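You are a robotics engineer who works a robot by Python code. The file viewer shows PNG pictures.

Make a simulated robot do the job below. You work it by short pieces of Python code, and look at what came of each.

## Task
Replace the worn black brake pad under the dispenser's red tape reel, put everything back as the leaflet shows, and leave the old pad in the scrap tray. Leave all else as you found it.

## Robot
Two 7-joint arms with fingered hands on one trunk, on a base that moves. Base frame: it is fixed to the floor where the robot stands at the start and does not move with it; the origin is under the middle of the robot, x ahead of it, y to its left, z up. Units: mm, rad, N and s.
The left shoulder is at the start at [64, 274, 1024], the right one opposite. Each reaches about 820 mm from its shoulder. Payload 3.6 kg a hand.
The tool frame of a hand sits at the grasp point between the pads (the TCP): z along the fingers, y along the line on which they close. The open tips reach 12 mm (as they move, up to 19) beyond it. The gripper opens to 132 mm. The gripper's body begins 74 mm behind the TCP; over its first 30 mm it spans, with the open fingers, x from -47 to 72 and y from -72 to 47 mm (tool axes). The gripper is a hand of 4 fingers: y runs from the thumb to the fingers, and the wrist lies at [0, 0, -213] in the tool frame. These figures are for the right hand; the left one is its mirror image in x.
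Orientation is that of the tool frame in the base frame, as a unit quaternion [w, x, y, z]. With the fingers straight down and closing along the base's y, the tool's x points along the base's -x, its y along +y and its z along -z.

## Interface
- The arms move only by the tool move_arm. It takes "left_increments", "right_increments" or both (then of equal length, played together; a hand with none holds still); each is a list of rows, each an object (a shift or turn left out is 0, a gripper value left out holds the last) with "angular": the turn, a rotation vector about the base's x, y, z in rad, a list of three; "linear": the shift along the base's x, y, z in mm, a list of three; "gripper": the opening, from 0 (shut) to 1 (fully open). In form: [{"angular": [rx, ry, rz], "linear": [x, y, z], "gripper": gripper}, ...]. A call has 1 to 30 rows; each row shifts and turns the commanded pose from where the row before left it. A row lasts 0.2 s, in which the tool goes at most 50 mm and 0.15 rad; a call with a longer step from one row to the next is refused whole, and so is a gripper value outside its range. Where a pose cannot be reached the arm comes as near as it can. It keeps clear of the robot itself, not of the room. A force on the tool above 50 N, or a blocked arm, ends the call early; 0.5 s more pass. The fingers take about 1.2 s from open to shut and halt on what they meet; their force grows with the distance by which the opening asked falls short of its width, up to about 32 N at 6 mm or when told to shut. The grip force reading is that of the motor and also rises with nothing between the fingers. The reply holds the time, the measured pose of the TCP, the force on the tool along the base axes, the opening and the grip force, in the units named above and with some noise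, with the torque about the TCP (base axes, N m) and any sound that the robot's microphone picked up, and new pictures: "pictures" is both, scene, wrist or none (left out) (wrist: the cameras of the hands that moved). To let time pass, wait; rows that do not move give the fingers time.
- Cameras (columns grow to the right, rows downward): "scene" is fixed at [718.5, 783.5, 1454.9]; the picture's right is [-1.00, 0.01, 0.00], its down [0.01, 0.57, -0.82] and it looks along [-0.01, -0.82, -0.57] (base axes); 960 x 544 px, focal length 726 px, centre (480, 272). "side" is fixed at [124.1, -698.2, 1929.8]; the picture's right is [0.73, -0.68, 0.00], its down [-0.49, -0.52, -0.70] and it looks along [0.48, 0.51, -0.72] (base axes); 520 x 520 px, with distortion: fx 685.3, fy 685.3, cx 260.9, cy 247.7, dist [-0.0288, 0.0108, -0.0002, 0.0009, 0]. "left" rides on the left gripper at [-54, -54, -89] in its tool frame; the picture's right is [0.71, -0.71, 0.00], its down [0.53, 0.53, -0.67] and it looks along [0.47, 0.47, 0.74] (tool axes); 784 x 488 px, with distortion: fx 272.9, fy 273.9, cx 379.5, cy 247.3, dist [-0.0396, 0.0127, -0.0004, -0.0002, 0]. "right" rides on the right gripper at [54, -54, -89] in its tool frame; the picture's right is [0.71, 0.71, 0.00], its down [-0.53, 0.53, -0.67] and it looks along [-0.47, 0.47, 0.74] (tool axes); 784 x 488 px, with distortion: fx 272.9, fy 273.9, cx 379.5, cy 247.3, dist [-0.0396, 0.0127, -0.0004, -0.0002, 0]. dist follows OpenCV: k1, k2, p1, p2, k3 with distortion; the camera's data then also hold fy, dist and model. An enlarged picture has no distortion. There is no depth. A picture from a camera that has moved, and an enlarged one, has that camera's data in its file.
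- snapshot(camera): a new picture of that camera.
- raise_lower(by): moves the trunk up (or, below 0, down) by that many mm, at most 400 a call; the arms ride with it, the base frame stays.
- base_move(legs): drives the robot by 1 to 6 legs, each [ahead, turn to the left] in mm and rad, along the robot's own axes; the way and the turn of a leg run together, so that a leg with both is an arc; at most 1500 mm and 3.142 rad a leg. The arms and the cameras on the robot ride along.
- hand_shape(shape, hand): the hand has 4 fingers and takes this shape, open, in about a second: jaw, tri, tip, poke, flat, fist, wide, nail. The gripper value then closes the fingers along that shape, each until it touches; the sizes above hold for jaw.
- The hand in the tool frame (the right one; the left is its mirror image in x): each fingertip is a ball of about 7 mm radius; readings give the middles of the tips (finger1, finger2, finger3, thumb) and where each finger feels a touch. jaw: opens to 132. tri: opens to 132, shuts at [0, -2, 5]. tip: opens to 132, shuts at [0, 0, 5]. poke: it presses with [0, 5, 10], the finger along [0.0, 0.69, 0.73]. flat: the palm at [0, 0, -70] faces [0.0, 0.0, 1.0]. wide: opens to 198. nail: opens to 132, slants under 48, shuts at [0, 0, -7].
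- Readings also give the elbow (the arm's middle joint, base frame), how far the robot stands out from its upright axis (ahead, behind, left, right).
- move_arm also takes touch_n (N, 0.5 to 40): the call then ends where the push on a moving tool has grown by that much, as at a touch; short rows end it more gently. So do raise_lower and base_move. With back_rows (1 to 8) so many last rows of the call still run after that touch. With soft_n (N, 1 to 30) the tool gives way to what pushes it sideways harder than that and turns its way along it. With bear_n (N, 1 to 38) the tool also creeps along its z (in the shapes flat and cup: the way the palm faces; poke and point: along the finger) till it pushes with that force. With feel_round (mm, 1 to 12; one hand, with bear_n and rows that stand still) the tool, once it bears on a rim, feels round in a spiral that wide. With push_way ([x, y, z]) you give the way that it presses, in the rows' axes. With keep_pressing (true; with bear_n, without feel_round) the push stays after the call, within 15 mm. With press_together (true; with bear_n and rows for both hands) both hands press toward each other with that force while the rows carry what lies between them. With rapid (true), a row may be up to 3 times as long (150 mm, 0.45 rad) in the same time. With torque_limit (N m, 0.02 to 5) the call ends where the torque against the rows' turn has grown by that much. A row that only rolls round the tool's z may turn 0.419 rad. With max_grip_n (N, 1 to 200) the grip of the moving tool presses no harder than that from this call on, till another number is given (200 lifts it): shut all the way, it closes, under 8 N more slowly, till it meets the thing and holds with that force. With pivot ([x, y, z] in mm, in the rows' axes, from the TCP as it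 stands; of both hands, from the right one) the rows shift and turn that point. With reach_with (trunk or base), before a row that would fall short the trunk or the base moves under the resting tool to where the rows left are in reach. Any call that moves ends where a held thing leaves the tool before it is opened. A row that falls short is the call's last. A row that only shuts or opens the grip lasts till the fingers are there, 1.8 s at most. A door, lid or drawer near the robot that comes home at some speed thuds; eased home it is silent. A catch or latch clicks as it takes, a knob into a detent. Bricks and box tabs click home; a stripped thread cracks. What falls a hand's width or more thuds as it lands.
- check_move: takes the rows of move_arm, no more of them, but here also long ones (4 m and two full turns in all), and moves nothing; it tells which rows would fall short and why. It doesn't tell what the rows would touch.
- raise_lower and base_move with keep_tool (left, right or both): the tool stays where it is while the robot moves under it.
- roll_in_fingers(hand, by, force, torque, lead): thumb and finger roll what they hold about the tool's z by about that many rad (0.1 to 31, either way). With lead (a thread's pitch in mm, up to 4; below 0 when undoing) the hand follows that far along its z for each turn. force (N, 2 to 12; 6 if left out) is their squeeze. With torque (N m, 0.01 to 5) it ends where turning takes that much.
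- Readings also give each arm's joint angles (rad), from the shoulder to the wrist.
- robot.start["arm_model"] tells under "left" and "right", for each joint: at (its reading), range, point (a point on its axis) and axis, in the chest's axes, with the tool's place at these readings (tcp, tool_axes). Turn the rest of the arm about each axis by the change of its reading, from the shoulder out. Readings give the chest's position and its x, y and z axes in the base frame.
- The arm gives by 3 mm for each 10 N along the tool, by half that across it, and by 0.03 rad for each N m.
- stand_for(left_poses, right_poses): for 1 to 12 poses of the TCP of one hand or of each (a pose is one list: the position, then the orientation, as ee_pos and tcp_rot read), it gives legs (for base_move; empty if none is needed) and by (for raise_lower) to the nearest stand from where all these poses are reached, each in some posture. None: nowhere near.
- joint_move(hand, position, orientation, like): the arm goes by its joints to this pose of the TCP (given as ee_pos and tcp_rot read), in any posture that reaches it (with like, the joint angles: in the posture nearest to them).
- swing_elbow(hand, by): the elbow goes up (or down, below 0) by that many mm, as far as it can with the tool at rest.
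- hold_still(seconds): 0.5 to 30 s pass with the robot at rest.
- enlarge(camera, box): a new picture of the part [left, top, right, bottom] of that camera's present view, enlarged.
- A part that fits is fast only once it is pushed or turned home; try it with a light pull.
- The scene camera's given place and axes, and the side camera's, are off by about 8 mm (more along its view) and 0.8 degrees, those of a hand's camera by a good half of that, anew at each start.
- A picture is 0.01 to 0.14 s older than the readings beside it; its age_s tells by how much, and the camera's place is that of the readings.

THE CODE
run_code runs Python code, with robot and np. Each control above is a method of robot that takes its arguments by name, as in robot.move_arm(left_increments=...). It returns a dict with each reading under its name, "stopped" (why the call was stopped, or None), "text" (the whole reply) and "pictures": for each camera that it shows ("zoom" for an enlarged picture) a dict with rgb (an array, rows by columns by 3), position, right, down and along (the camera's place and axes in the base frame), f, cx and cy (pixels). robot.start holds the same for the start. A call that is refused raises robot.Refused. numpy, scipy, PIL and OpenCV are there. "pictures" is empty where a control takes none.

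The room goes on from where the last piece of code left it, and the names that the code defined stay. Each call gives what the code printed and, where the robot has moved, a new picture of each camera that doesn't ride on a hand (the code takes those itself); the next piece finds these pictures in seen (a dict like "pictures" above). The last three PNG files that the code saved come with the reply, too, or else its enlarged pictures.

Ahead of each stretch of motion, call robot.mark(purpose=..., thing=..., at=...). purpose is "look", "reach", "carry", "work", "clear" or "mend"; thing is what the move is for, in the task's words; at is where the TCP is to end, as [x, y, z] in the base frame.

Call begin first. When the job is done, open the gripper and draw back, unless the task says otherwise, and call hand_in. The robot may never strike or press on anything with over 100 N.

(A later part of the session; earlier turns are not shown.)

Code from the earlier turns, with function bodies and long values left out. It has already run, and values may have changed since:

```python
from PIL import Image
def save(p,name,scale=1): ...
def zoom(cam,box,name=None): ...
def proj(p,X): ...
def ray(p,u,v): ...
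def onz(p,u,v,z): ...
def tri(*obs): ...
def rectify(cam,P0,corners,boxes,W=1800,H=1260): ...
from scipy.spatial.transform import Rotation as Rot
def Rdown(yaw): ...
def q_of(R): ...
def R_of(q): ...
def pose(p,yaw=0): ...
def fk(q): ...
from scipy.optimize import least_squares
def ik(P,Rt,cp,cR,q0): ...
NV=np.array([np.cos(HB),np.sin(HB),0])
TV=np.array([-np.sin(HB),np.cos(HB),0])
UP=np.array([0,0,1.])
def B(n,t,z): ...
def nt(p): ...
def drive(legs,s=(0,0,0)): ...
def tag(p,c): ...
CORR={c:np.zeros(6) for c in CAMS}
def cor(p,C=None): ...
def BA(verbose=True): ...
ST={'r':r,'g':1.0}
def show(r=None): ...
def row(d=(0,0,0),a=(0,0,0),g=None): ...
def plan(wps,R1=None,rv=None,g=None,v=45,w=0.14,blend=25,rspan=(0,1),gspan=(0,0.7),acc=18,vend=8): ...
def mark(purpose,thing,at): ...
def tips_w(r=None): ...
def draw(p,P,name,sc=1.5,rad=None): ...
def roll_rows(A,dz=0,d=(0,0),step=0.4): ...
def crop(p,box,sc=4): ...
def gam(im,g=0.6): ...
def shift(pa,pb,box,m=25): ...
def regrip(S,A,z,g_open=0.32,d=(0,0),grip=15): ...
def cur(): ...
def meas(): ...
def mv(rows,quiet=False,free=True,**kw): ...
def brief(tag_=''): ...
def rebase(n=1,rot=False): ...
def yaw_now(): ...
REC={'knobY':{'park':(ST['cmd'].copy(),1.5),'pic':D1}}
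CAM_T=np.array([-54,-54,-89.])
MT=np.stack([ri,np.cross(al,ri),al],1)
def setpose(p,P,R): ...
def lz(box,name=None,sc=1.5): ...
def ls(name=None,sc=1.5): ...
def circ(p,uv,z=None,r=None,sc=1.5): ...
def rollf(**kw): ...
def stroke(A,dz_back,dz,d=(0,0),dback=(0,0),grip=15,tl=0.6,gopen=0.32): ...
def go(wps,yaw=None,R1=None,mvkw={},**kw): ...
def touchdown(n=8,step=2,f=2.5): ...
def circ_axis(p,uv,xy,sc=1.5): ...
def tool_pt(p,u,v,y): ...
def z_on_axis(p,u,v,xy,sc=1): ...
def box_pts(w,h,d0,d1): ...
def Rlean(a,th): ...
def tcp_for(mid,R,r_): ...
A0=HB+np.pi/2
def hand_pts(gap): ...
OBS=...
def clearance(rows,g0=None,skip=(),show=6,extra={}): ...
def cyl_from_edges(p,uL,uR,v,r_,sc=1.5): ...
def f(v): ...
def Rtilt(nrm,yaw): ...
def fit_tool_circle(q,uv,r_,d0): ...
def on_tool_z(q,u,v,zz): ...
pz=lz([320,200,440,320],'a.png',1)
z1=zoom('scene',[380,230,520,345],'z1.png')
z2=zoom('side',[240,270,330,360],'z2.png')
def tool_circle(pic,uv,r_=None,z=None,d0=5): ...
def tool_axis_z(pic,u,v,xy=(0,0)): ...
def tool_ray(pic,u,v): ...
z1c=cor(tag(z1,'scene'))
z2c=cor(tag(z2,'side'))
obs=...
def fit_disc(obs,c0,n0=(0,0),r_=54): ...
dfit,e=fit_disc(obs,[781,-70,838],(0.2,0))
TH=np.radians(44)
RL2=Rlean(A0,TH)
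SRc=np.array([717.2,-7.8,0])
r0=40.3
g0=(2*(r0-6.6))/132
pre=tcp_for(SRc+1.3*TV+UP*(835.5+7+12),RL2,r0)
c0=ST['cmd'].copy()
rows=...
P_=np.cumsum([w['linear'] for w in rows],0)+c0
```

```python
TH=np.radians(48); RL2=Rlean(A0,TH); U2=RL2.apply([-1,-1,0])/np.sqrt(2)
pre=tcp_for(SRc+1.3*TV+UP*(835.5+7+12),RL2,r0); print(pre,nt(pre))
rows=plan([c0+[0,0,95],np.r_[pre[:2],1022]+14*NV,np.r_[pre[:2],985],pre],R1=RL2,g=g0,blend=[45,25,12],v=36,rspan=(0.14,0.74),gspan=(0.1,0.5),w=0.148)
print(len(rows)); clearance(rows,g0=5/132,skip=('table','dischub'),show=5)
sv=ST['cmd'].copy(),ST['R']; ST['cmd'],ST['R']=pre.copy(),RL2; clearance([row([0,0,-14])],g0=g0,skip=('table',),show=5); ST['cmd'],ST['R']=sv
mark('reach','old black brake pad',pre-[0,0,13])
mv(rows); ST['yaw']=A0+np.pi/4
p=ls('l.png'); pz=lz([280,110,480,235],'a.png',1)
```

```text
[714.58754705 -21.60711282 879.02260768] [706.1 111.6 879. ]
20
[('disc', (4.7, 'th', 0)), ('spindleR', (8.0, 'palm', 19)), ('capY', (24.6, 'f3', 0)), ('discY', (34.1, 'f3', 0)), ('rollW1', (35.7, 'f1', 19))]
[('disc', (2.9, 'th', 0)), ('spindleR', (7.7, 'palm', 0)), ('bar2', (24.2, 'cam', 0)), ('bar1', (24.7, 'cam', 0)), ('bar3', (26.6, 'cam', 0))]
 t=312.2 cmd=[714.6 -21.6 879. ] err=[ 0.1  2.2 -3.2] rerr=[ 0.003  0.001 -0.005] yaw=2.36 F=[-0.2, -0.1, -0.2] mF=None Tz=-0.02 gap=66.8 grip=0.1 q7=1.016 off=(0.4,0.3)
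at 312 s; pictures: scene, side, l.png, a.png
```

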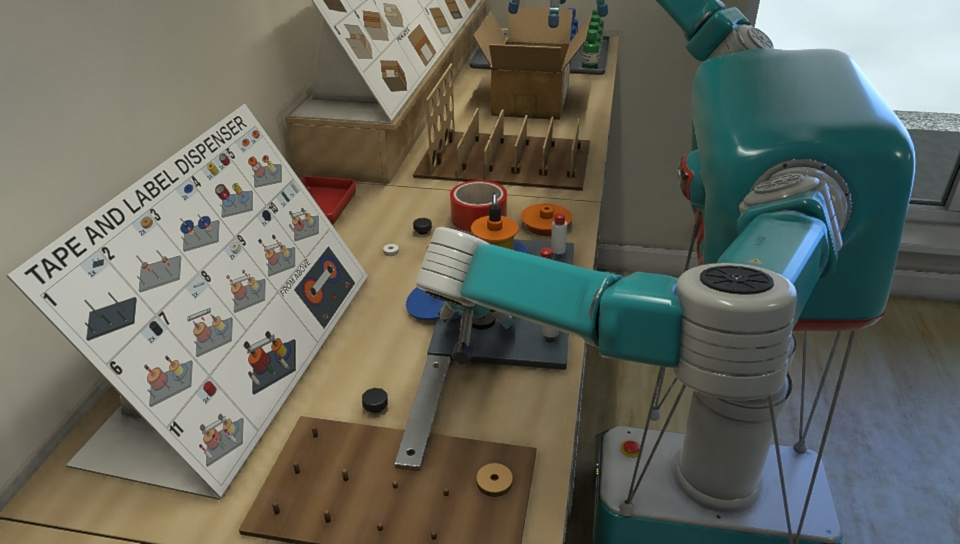

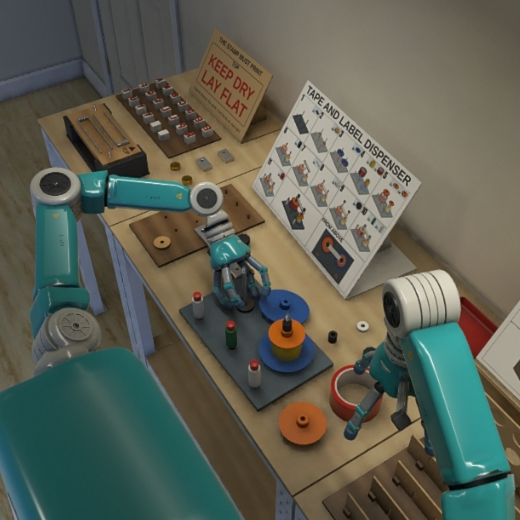

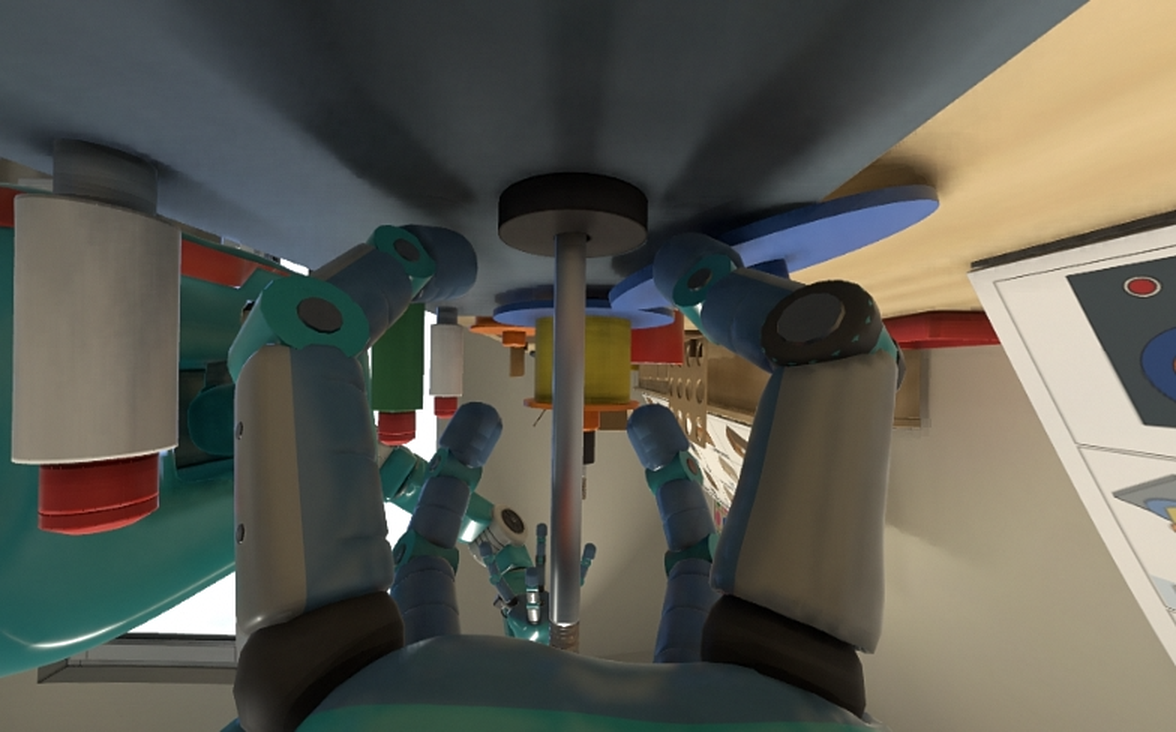

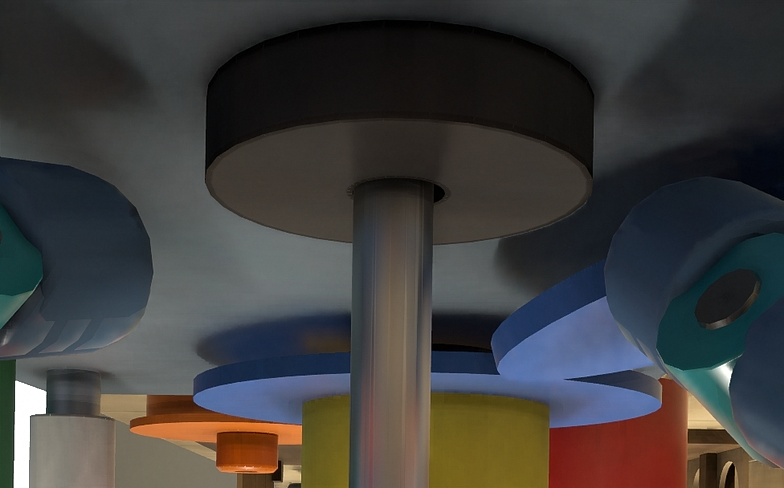

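```python
top=[(206,176),(230,149),(290,127),(400,117),(500,126),(565,151),(593,186),(575,212),(520,235),(460,243),(330,240),(260,222),(220,198)]
bot=[(207,88),(235,57),(300,30),(400,19),(490,31),(560,62),(593,95)]
print(pz['f'])
for r_ in (19.3,19.5,20): print(r_,circ(pz,top,r=r_,sc=1),circ(pz,bot,r=r_,sc=1))
print('spindle',cyl_from_edges(pz,353,433,220,4,sc=1),cyl_from_edges(pz,351,430,450,4,sc=1))
T=np.array(ST['r']['left_fingertips']); pc,Rc=cur(); W=pc+Rc.apply(T); print(W.round(1),[nt(w) for w in W]); mid=(W[0]+W[3])/2; print('mid',mid,nt(mid),nt(SRc))
print(proj(cor(pz),W[[0,3]]))
```

```text
1055.3
19.3 (array([718.78, -10.59, 846.02,  19.3 ]), 0.71) (array([717.98, -11.6 , 837.48,  19.3 ]), 0.47)
19.5 (array([718.58, -11.68, 845.67,  19.5 ]), 0.72) (array([717.77, -12.7 , 837.04,  19.5 ]), 0.48)
20 (array([718.08, -14.39, 844.78,  20.  ]), 0.74) (array([717.25, -15.44, 835.93,  20.  ]), 0.49)
spindle [718.    -9.65   0.  ] [717.69 -10.89   0.  ]
[[689.8  -1.8 855.1]
 [682.4 -39.3 897.5]
 [738.5 -49.1 896.6]
 [745.3 -11.3 854.7]] [array([678.1, 126.5, 855.1]), array([677.9,  88.2, 897.5]), array([734.8,  89. , 896.6]), array([734.4, 127.4, 854.7])]
mid [717.54085879  -6.56903952 854.90374989] [706.3 126.9 854.9] [706.1 125.7   0. ]
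[[ 94.86484437 272.81188934]
 [672.47624906 270.74620585]]
at 312 s; pictures: none, as the robot has not moved
```

```python
go([ST['cmd']+B(1.7,-2.3,-8)],g=62/132,v=5,acc=4,vend=3)
touchdown(n=7,step=1,f=3.5)
print(ST['r'].get('left_touch'),ST['r']['left_fingertips'])
pz=lz([280,135,480,260],'a.png',1); Image.fromarray(gam(pz['rgb'],0.7)).save('a.png')
```

```text
t=313.1 cmd=[715.8 -24.2 871. ] err=[-0.2  1.8 -2.5] rerr=[ 0.003  0.001 -0.005] yaw=2.36 F=[0.1, 0.2, 0.3] mF=None Tz=-0.02 gap=60.8 grip=0.0 q7=1.012 off=(0.2,-0.4)
STOPPED: stopped in row 7 (left hand): the force on the tool changed by as much as was asked; the commanded pose now lies on the row's line, as far along as the tool got | off [0.8 1.5 0.1] [ 0.002 -0.006 -0.004]
down t=315.1 cmd=[715.8 -24.2 864.1] err=[0.8 1.5 0. ] rerr=[ 0.002 -0.006 -0.004] yaw=2.36 F=[-0.3, 0.9, 0.6] mF=None Tz=-0.01 gap=61.6 grip=0.0 q7=1.004 off=(0.6,0.0)
[None, None, None, [-3.7, -39.7, 12.5]] [[-37.0, 0.9, 4.8], [-0.2, 36.8, 5.6], [38.2, -0.2, 5.2], [-0.2, -36.8, 5.2]]
at 315 s; pictures: scene, side, a.png
```

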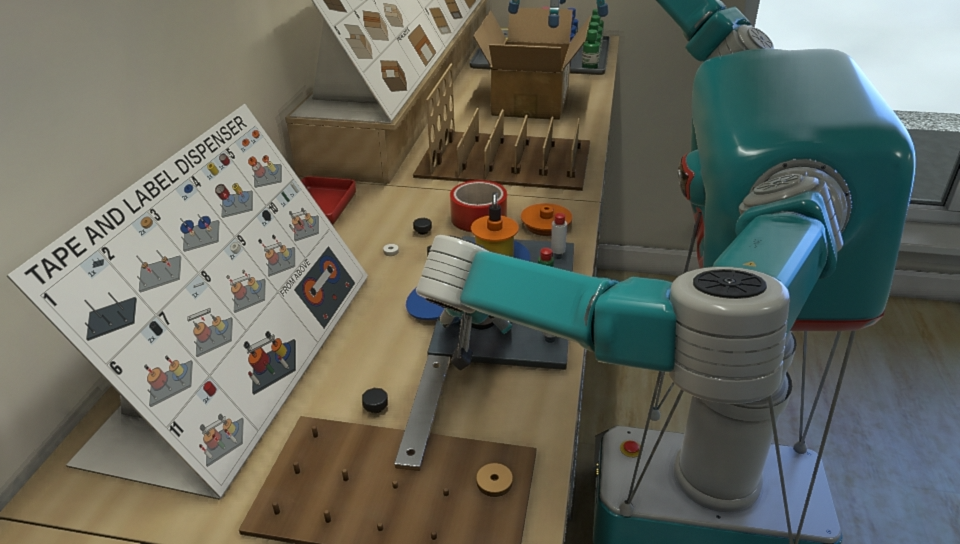

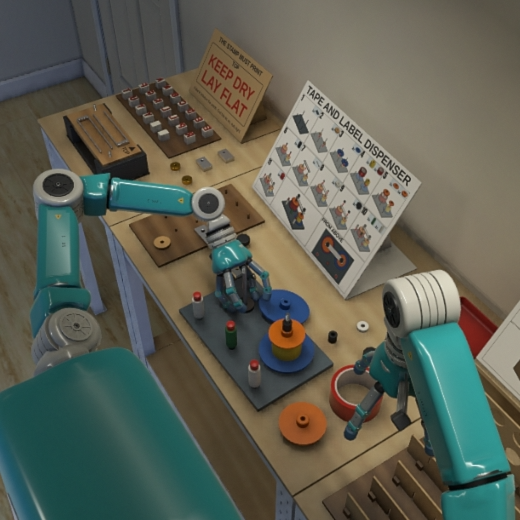

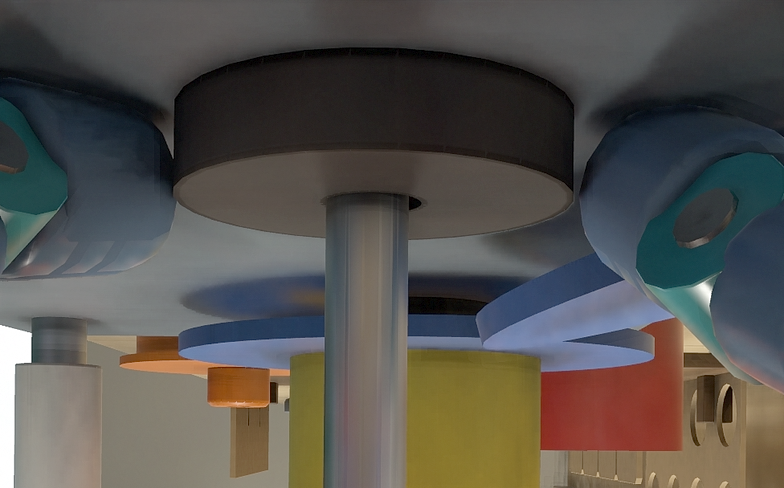

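```python
mv([row(B(0.3,0,-2.2)),row()]); print(ST['r'].get('left_touch'),ST['r']['left_fingertips'])
mv([row(g=0.0)],max_grip_n=4)
print(ST['r'].get('left_touch'),ST['r']['left_fingertips'])
pz=lz([280,135,480,260],'a.png',1); Image.fromarray(gam(pz['rgb'],0.7)).save('a.png'); pad_ref0=pz
```

```text
t=315.9 cmd=[716.1 -24.2 861.9] err=[0.6 2.6 2.2] rerr=[ 0.002 -0.005 -0.003] yaw=2.36 F=[0.7, 1.1, 4.9] mF=None Tz=-0.02 gap=61.6 grip=0.3 q7=1.004 off=(0.6,0.0)
[None, None, None, [-3.8, -39.1, 11.8]] [[-37.0, 0.9, 4.8], [-0.2, 36.8, 5.6], [38.2, -0.2, 5.2], [-0.2, -36.8, 5.2]]
 t=316.6 cmd=[716.1 -24.2 861.9] err=[0.6 1.7 1. ] rerr=[ 0.004 -0.001 -0.002] yaw=2.36 F=[1.2, -0.5, 1.8] mF=[0.42, 0.34, 3.17] Tz=0.0 gap=48.5 grip=0.0 q7=1.005 off=(-2.9,-1.2)
[[-36.2, -4.5, 7.0], None, None, [-5.0, -28.7, 4.9]] [[-35.2, -0.3, 5.8], [-0.3, 29.4, 5.9], [29.4, -0.1, 4.8], [0.8, -31.8, 5.8]]
at 317 s; pictures: scene, side, a.png
```

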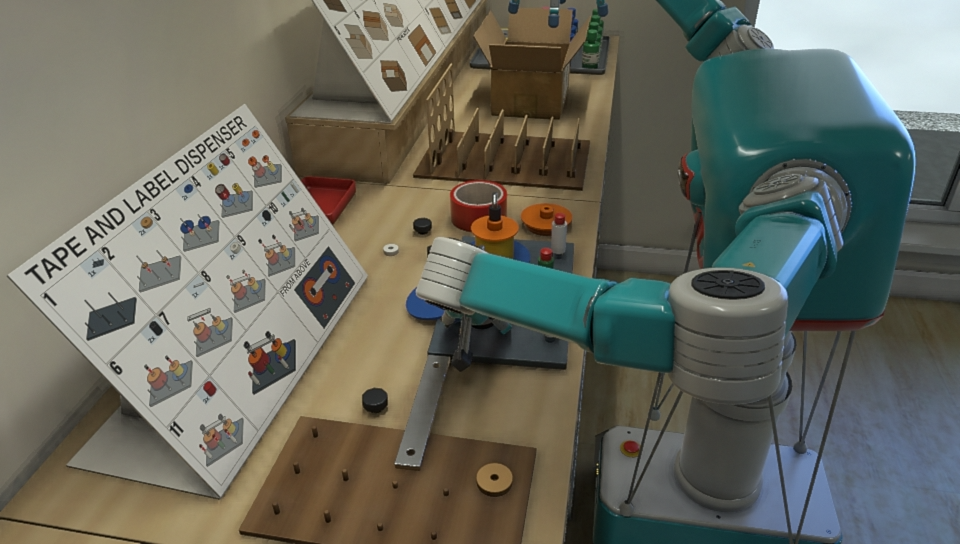

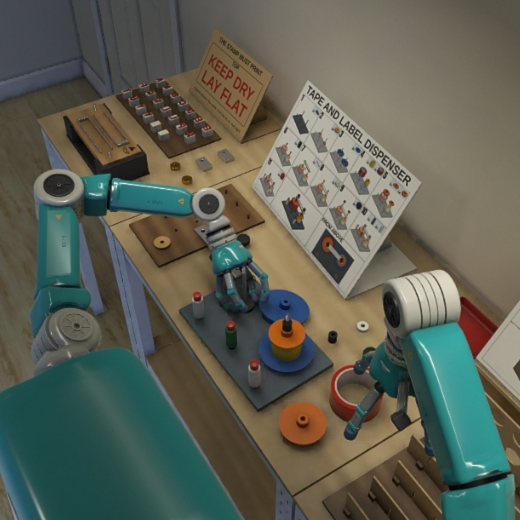

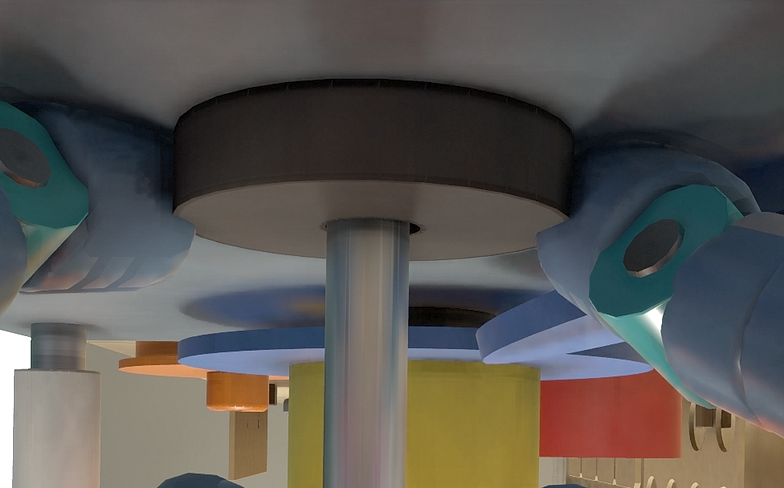

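```python
print(ST['r']['text'][:900])
top=[(173,212),(200,198),(260,185),(370,179),(470,188),(540,207),(570,222),(500,254),(430,261),(300,256),(230,246)]
bot=[(175,127),(205,103),(270,85),(370,78),(460,88),(535,110),(572,138)]
for r_ in (19.3,19.5): print(r_,circ(pz,top,r=r_,sc=1),circ(pz,bot,r=r_,sc=1))
sp=cyl_from_edges(pz,327,409,240,4,sc=1); print('spindle',sp,nt(sp),nt(cyl_from_edges(pz,324,406,450,4,sc=1)))
T=np.array(ST['r']['left_fingertips']); pc,Rc=cur(); W=pc+Rc.apply(T); print([nt(w) for w in W[[0,3]]]); mid=(W[0]+W[3])/2; print('mid',nt(mid))
print('pad',nt(circ(pz,top,r=19.3,sc=1)[0][:3]))
print(proj(cor(pz),W[[0,3]]))
```

```text
clock: 316.6
left_ee_pos: [716.7, -22.5, 862.9]
left_tcp_rot: [0.387, 0.808, -0.428, 0.119]
left_force: [1.2, -0.5, 1.8]
left_mean force: [0.42, 0.34, 3.17]
left_torque: [0.02, 0.02, 0.0]
left_finger_gap: 48.5
left_grip_force: 0.0
left_shape: jaw
left_fingertips: [[-35.2, -0.3, 5.8], [-0.3, 29.4, 5.9], [29.4, -0.1, 4.8], [0.8, -31.8, 5.8]]
left_touch: [[-36.2, -4.5, 7.0], -, -, [-5.0, -28.7, 4.9]]
left_joint angles: [1.26, 1.613, -1.225, 1.854, -0.606, 1.063, 1.005]
left_elbow: [511.7, 294.0, 1058.1]
right_ee_pos: [587.9, -461.5, 1130.5]
right_tcp_rot: [0.0, 0.089, 0.996, 0.001]
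right_force: [0.3, 0.0, 0.8]
right_mean force: [-0.09, 0.15, 0.13]
right_torque: [0.02, 0.02, -0.02]
right_finger_gap: 131.6
right_grip_force: 0.1
right_shape: jaw
right_fingertips: [[72.0, 0.6, 4.8], [-0.1, 72.6, 5.0], [-72.2, -0.5, 4.5], [-0.2, -72.9, 4.8]]
right_joint angles: [2.211, 1.004, -1.141, 1.566, -0.9
19.3 (array([717.93, -10.26, 842.81,  19.3 ]), 1.14) (array([717.51, -11.27, 834.37,  19.3 ]), 0.53)
19.5 (array([717.71, -11.32, 842.6 ,  19.5 ]), 1.15) (array([717.28, -12.33, 834.07,  19.5 ]), 0.53)
spindle [717.66  -9.62   0.  ] [706.9 124.    0. ] [706.8 124.    0. ]
[array([683.5, 121.8, 839.4]), array([731.2, 119.7, 841.7])]
mid [707.3 120.7 840.5]
pad [707.3 123.4 842.8]
[[133.77032415 195.04702546]
 [607.97691527 226.41388176]]
at 317 s; pictures: none, as the robot has not moved
```

```python
mark('carry','old black brake pad',B(1035,-160,875))
mv([row([0,0,2]),row([0,0,3]),row([0,0,4]),row([0,0,4]),row([0,0,2]),row(),row()])
print(ST['r'].get('left_touch'),ST['r']['left_fingertips'])
pz=lz([280,135,480,260],'a.png',1); Image.fromarray(gam(pz['rgb'],0.7)).save('a.png'); pad_ref1=pz
```

```text
t=318.4 cmd=[716.1 -24.2 876.9] err=[-1.   2.1 -0.4] rerr=[ 0.002  0.003 -0.006] yaw=2.36 F=[0.4, -1.0, -1.0] mF=[0.1, 0.12, 0.07] Tz=0.02 gap=28.4 grip=0.1 q7=1.028 off=(-12.3,-11.1)
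None [[-31.7, 0.7, 5.3], [-0.5, 4.9, 5.8], [7.1, 0.2, 5.9], [0.1, -27.1, 4.8]]
at 319 s; pictures: scene, side, a.png
```

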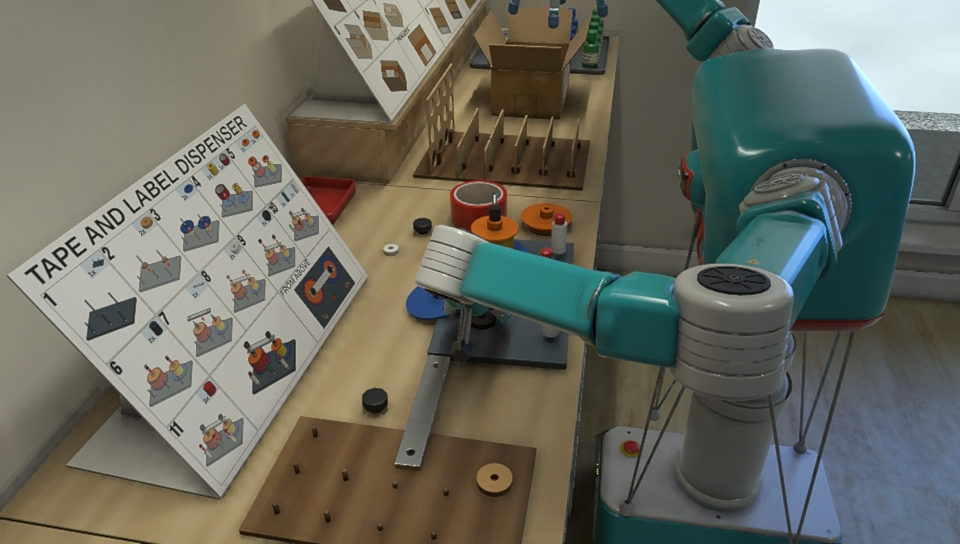

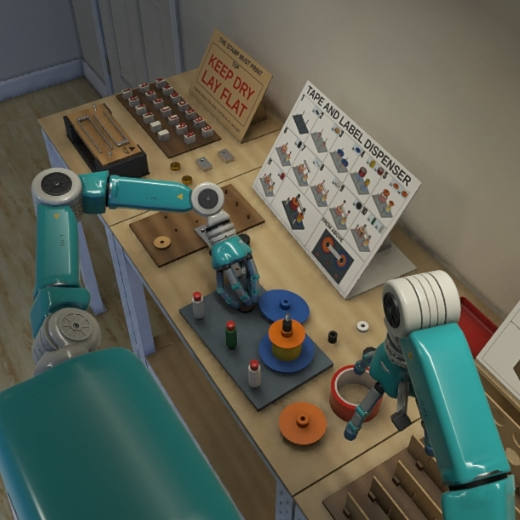

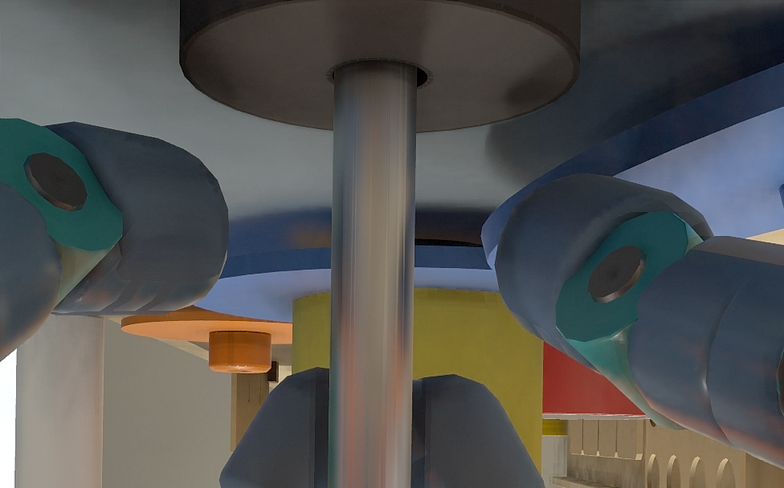

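```python
top=[(182,58),(200,92),(250,115),(320,129),(430,131),(500,121),(555,98),(579,66),(560,36),(510,10),(260,4),(205,30)]
for r_ in (19.3,19.5): print(r_,nt(circ(pz,top,r=r_,sc=1)[0][:3]),circ(pz,top,r=r_,sc=1)[1])
print('spindle',nt(cyl_from_edges(pz,333,416,120,4,sc=1)),nt(cyl_from_edges(pz,330,412,450,4,sc=1)))
R3=Rot.from_rotvec(-0.022*TV)*RL2
rW=33.8
for R_ in (RL2,R3): print(nt(ST['cmd']+R_.apply([-rW/2,-rW/2,5.3])),nt(ST['cmd']+R_.apply([-rW,0,5.3])),nt(ST['cmd']+R_.apply([0,-rW,5.3])))
```

```text
19.3 [708.  123.7 843. ] 0.37
19.5 [708.  122.7 842.6] 0.37
spindle [707.5 125.2   0. ] [707.4 124.    0. ]
[708.1 121.4 855.6] [684.2 121.4 855.6] [732.  121.4 855.6]
[708.6 121.4 855.6] [684.7 121.4 855.1] [732.5 121.4 856.1]
at 319 s; pictures: none, as the robot has not moved
```

```python
mark('mend','old black brake pad',ST['cmd']+B(-0.9,2.3,-15))
gW=55.8/132
mv([row(B(-0.4,1.1,0),-0.011*TV,gW),row(B(-0.5,1.2,-1),-0.011*TV,gW),row([0,0,-3]),row([0,0,-3]),row([0,0,-2.5]),row([0,0,-2.5]),row([0,0,-2]),row([0,0,-1]),row(),row()],max_grip_n=8)
print(ST['r'].get('left_touch'),ST['r']['left_fingertips'])
pz=lz([280,135,480,260],'a.png',1); Image.fromarray(gam(pz['rgb'],0.7)).save('a.png'); pad_ref0=pz
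T=np.array(ST['r']['left_fingertips']); pc,Rc=cur(); W=pc+Rc.apply(T); print([nt(w) for w in W[[0,3]]],proj(cor(pz),W[[0,3]]))
```

```text
t=321.6 cmd=[715.7 -21.8 861.9] err=[-0.3  2.3  1.8] rerr=[ 0.002  0.001 -0.003] yaw=2.36 F=[-0.4, 0.9, 2.6] mF=[-0.1, 0.04, 2.36] Tz=0.02 gap=54.2 grip=0.1 q7=0.984 off=(0.0,0.3)
[[-38.4, -3.5, 8.3], None, None, [-4.0, -35.9, 12.6]] [[-34.1, 0.2, 4.4], [0.4, 34.5, 4.6], [34.1, -0.7, 5.1], [0.2, -33.9, 5.0]]
[array([683.5, 124.4, 840.6]), array([731.8, 123.8, 841.4])] [[137.19761106 212.30094972]
 [622.47328611 213.92539258]]
at 322 s; pictures: scene, side, a.png
```

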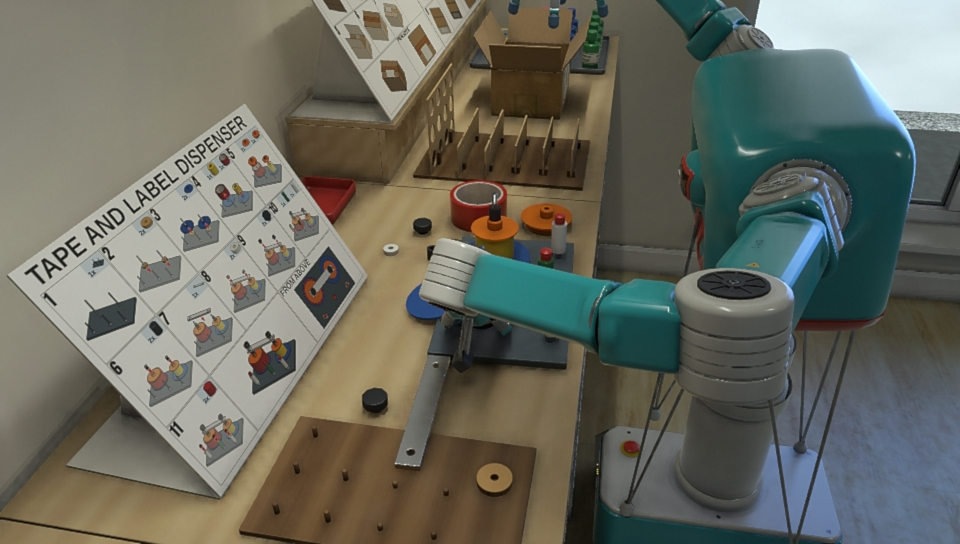

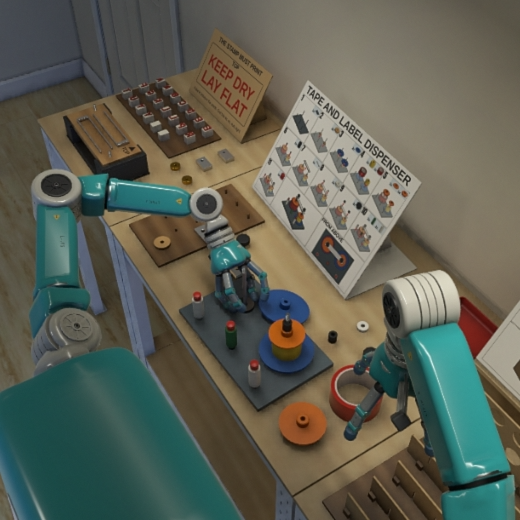

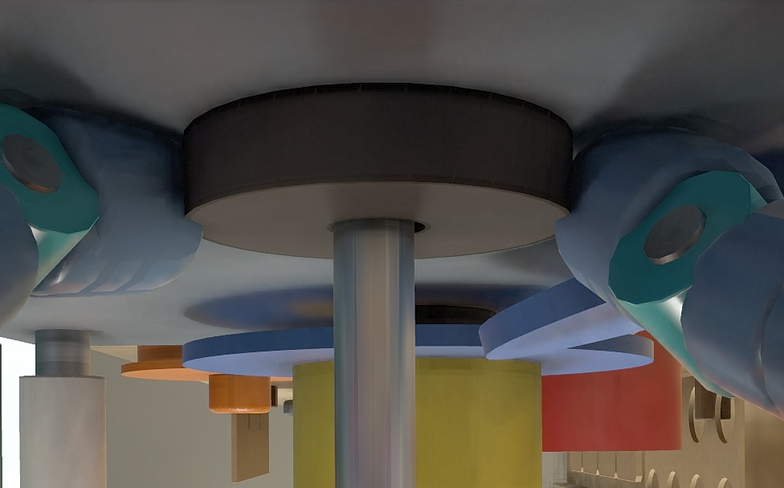

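```python
mark('carry','old black brake pad',B(1035,-160,875))
mv([row([0,0,1.5]),row([0,0,2]),row([0,0,2]),row([0,0,1.5]),row(),row()])
print(ST['r'].get('left_touch'),ST['r']['left_fingertips'])
pz=lz([280,135,480,260],'a.png',1); Image.fromarray(gam(pz['rgb'],0.7)).save('a.png'); pad_ref1=pz
```

```text
t=323.0 cmd=[715.7 -21.8 868.9] err=[0.1 2.1 0.2] rerr=[ 0.001  0.002 -0.004] yaw=2.36 F=[0.7, -1.0, 0.2] mF=[-0.15, -0.35, 0.09] Tz=0.0 gap=55.0 grip=0.1 q7=0.995 off=(-0.6,-0.2)
None [[-35.3, 0.1, 4.8], [0.4, 34.5, 4.6], [34.1, -0.7, 5.1], [0.2, -34.9, 5.8]]
at 323 s; pictures: scene, side, a.png
```

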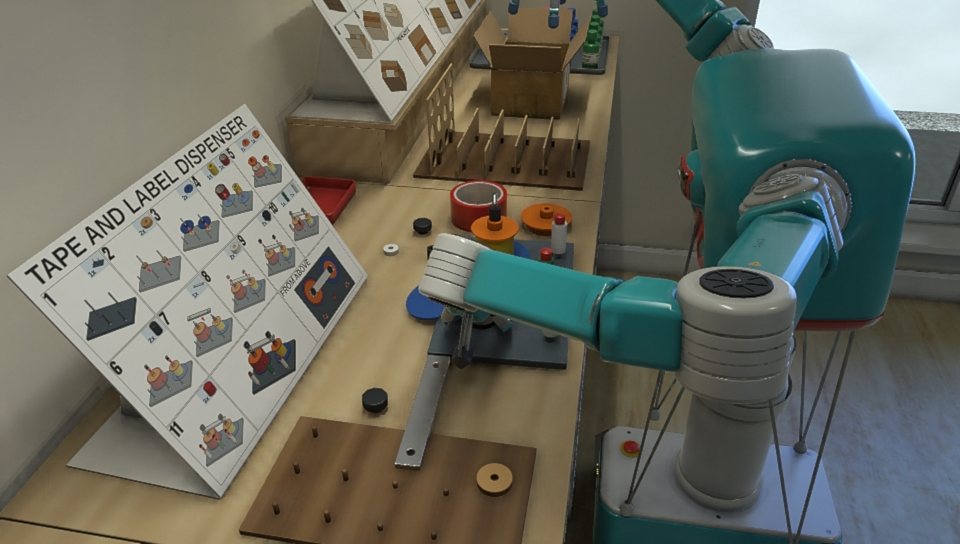

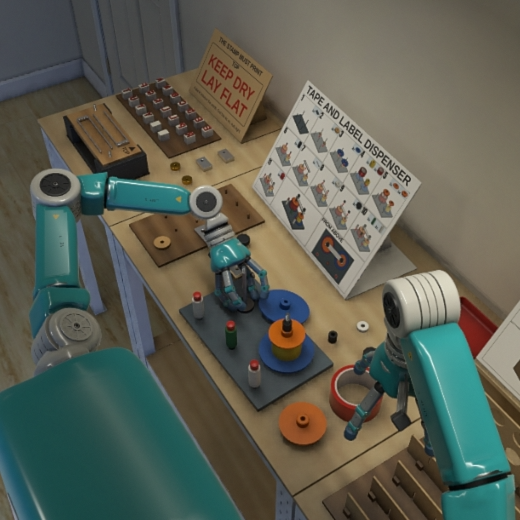

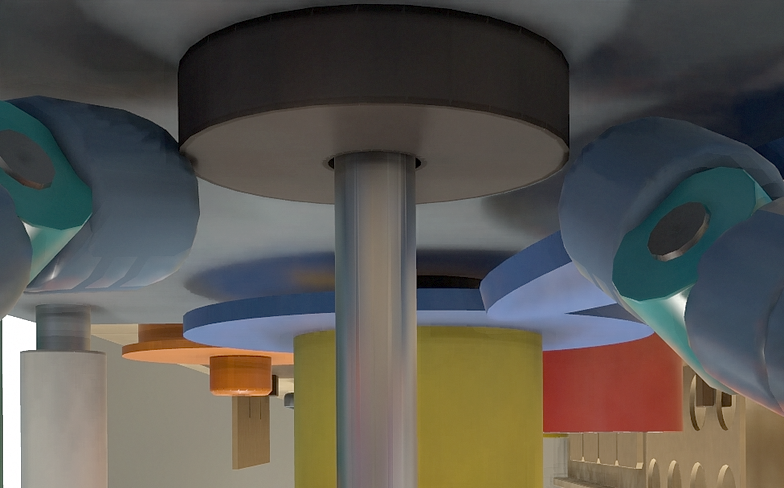

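```python
mark('mend','old black brake pad',ST['cmd']+B(-0.2,0.5,-7.8))
mv([row(B(-0.2,0.5,-2.5)),row([0,0,-2.5]),row([0,0,-1.8]),row([0,0,-1])])
print(ST['r'].get('left_touch'),ST['r']['left_fingertips'])
mv([row(g=0.0)]+[row()]*7,max_grip_n=5)
print(ST['r'].get('left_touch'),ST['r']['left_fingertips'])
pz=lz([280,135,480,260],'a.png',1); Image.fromarray(gam(pz['rgb'],0.7)).save('a.png'); pad_ref0=pz
```

```text
t=324.2 cmd=[715.6 -21.3 861.1] err=[0.5 2.4 2.2] rerr=[ 0.003  0.001 -0.003] yaw=2.36 F=[-0.6, -0.1, 3.4] mF=None Tz=0.01 gap=54.5 grip=0.0 q7=0.981 off=(0.1,-0.1)
[[-37.8, -4.6, 7.6], None, None, [-3.2, -36.1, 12.0]] [[-34.0, -0.1, 5.3], [0.4, 34.5, 4.6], [34.1, -0.7, 5.1], [0.3, -34.8, 5.2]]
 t=326.3 cmd=[715.6 -21.3 861.1] err=[0.  3.1 1.7] rerr=[ 0.002  0.001 -0.003] yaw=2.36 F=[1.6, 0.0, 2.5] mF=[0.15, 0.33, 2.52] Tz=-0.01 gap=34.1 grip=3.0 q7=0.981 off=(-12.6,-12.6)
[[-34.2, -4.6, 7.0], None, None, [-3.5, -31.9, 8.4]] [[-32.2, 0.7, 5.7], [0.5, 7.6, 6.1], [7.0, 0.2, 6.2], [0.2, -32.9, 5.8]]
at 326 s; pictures: scene, side, a.png
```

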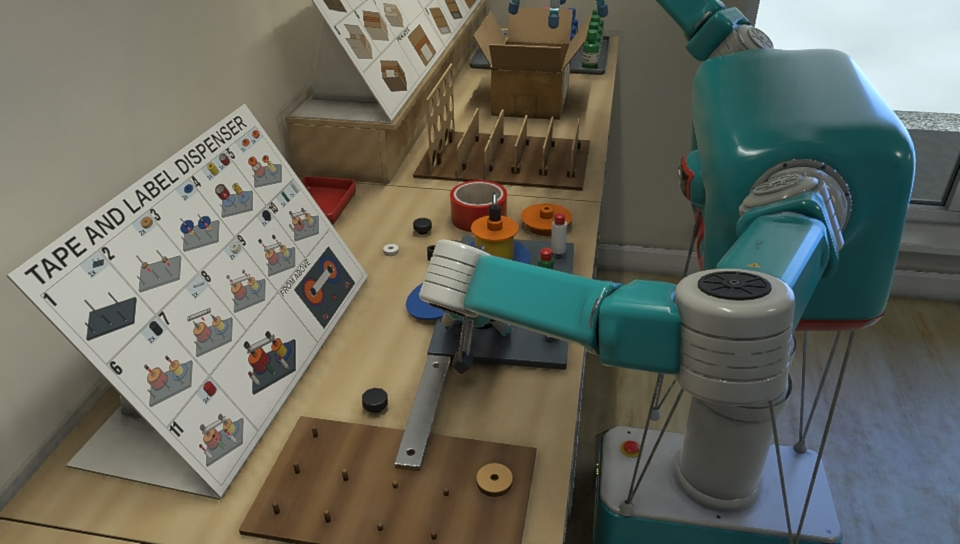

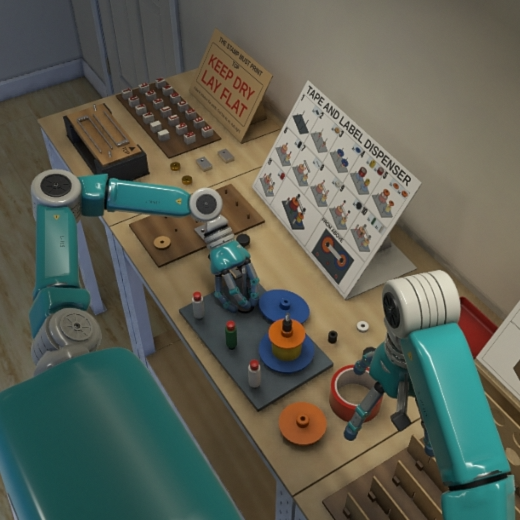

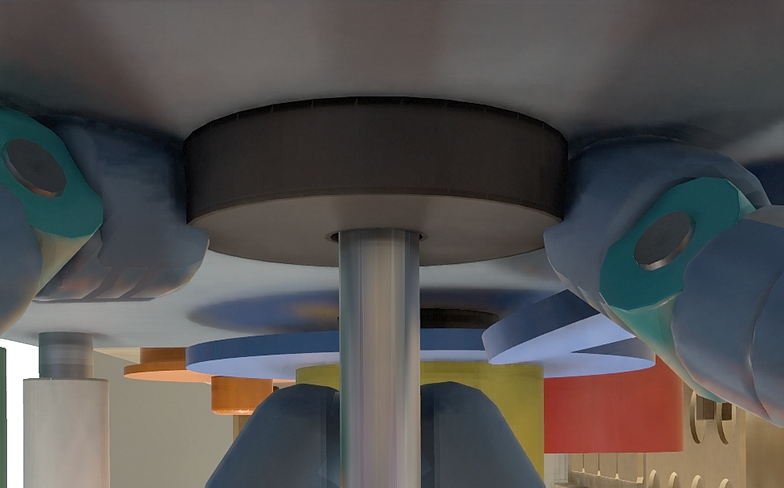

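```python
mark('carry','old black brake pad',B(1035,-160,875))
mv([row([0,0,1.5]),row([0,0,2]),row([0,0,3]),row([0,0,3.5]),row([0,0,2]),row(),row()])
print(ST['r'].get('left_touch'),ST['r']['left_fingertips'])
pz=lz([280,135,480,260],'a.png',1); Image.fromarray(gam(pz['rgb'],0.7)).save('a.png'); pad_ref1=pz
```

```text
t=327.9 cmd=[715.6 -21.3 873.1] err=[-0.8  3.2 -0.1] rerr=[ 0.002  0.001 -0.003] yaw=2.36 F=[1.2, 0.9, -1.0] mF=[0.58, 0.99, -0.76] Tz=0.0 gap=34.1 grip=3.2 q7=1.0 off=(-13.0,-12.1)
[[-29.4, -2.9, 5.1], None, None, [-3.5, -29.0, 5.4]] [[-31.9, 0.0, 4.0], [-0.3, 7.0, 4.8], [5.8, -0.1, 4.7], [-0.9, -31.2, 5.2]]
at 328 s; pictures: scene, side, a.png
```

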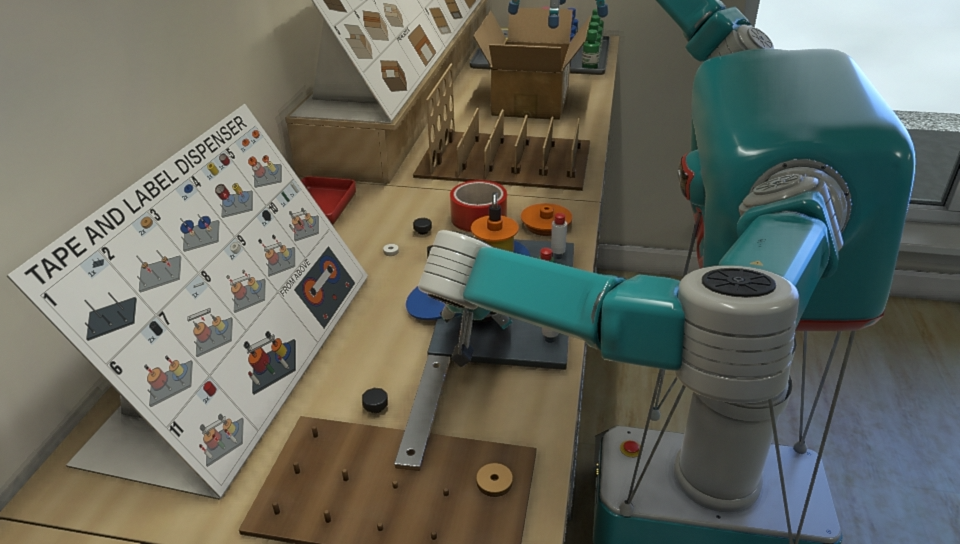

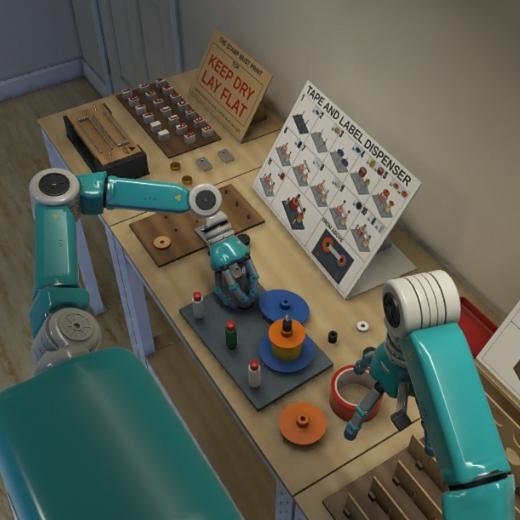

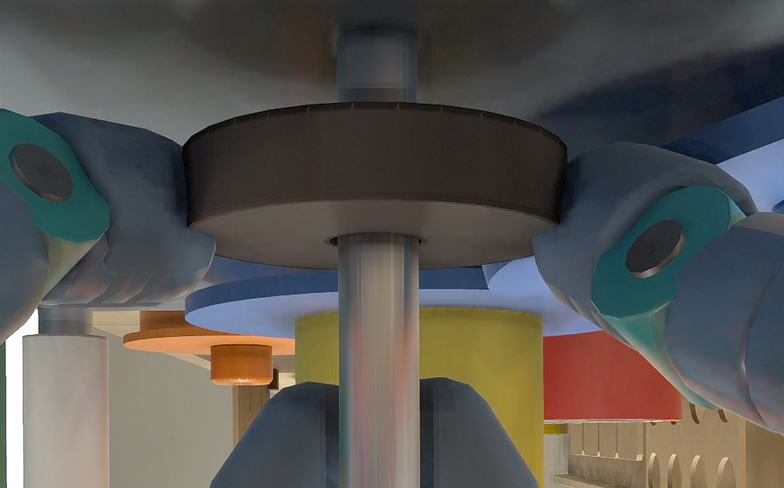

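```python
mv([row(B(0.2,0.5,4)),row(B(0.2,0.5,8)),row([0,0,10]),row([0,0,10]),row([0,0,8]),row([0,0,4]),row(),row(),row()])
print(ST['r'].get('left_touch'),ST['r']['left_fingertips'])
pz=lz([280,135,480,260],'a.png',1); Image.fromarray(gam(pz['rgb'],0.7)).save('a.png'); pad_ref2=pz
print('near edge',shift(pad_ref1,pad_ref2,(230,185,520,225),m=12),'f1',shift(pad_ref1,pad_ref2,(10,140,110,240),m=12),'th',shift(pad_ref1,pad_ref2,(600,200,700,300),m=12),'spindle',shift(pad_ref1,pad_ref2,(325,222,435,262),m=12))
```

```text
t=329.8 cmd=[716.1 -20.4 917.1] err=[-0.3  1.9  0.1] rerr=[ 0.002  0.003 -0.004] yaw=2.36 F=[-0.4, -0.3, -0.9] mF=[-0.13, -0.05, 0.4] Tz=0.0 gap=34.1 grip=2.9 q7=1.075 off=(-13.0,-12.1)
[[-29.7, -2.7, 4.8], None, None, [-3.8, -28.1, 5.3]] [[-31.9, 0.0, 4.0], [-0.3, 7.0, 4.8], [5.8, -0.1, 4.7], [-0.9, -31.2, 5.2]]
near edge (-5.74, 2.34, 0.91) f1 (0.01, -0.04, 0.8) th (-0.88, 0.73, 0.81) spindle (-8.25, 2.53, 0.66)
at 330 s; pictures: scene, side, a.png
```

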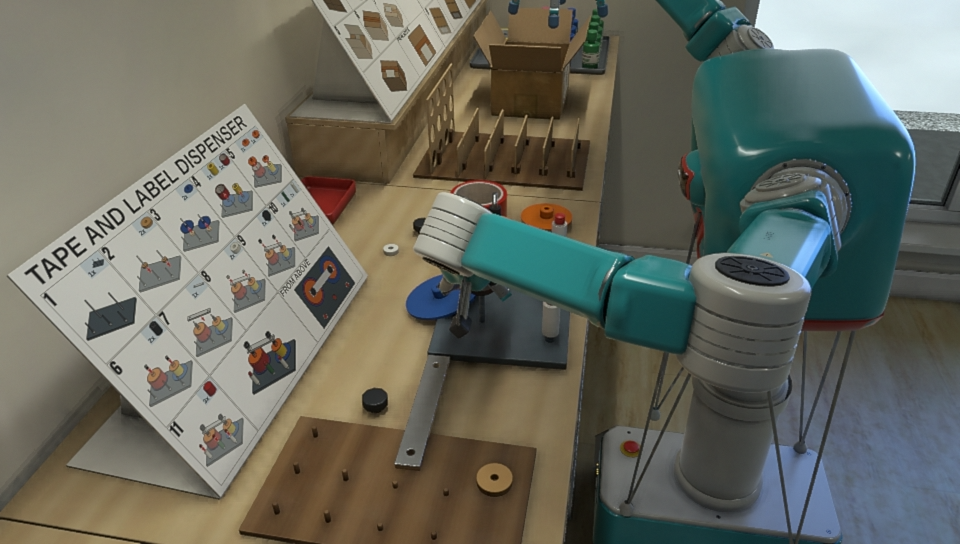

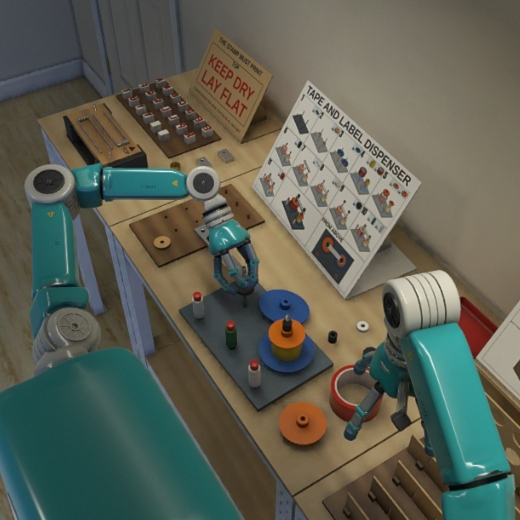

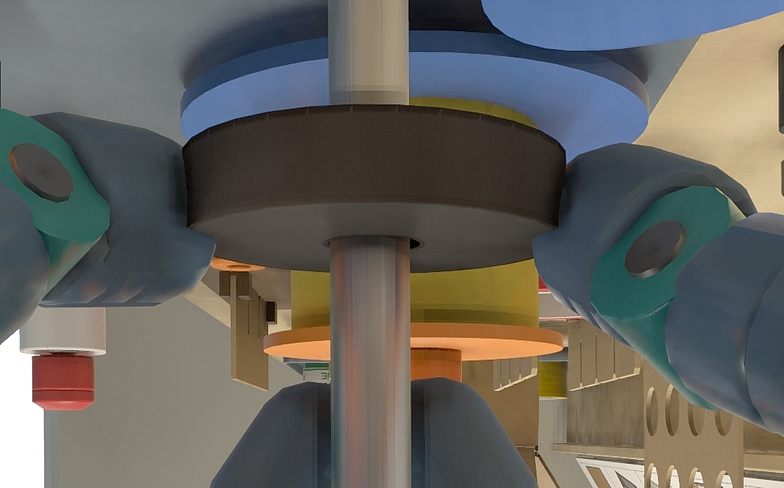

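```python
REC['oldpad']={'cmd':ST['cmd'].copy(),'R':ST['R'],'ref':pad_ref2,'seat_z':861.1}
t1=cor(tag(zoom('scene',[270,150,390,245],'z1.png'),'scene')); t2=cor(tag(zoom('side',[400,250,520,370],'z2.png'),'side'))
t3=cor(lz([520,120,700,232],'a.png',1))
```

```text
at 330 s; pictures: z1.png, z2.png, a.png
```

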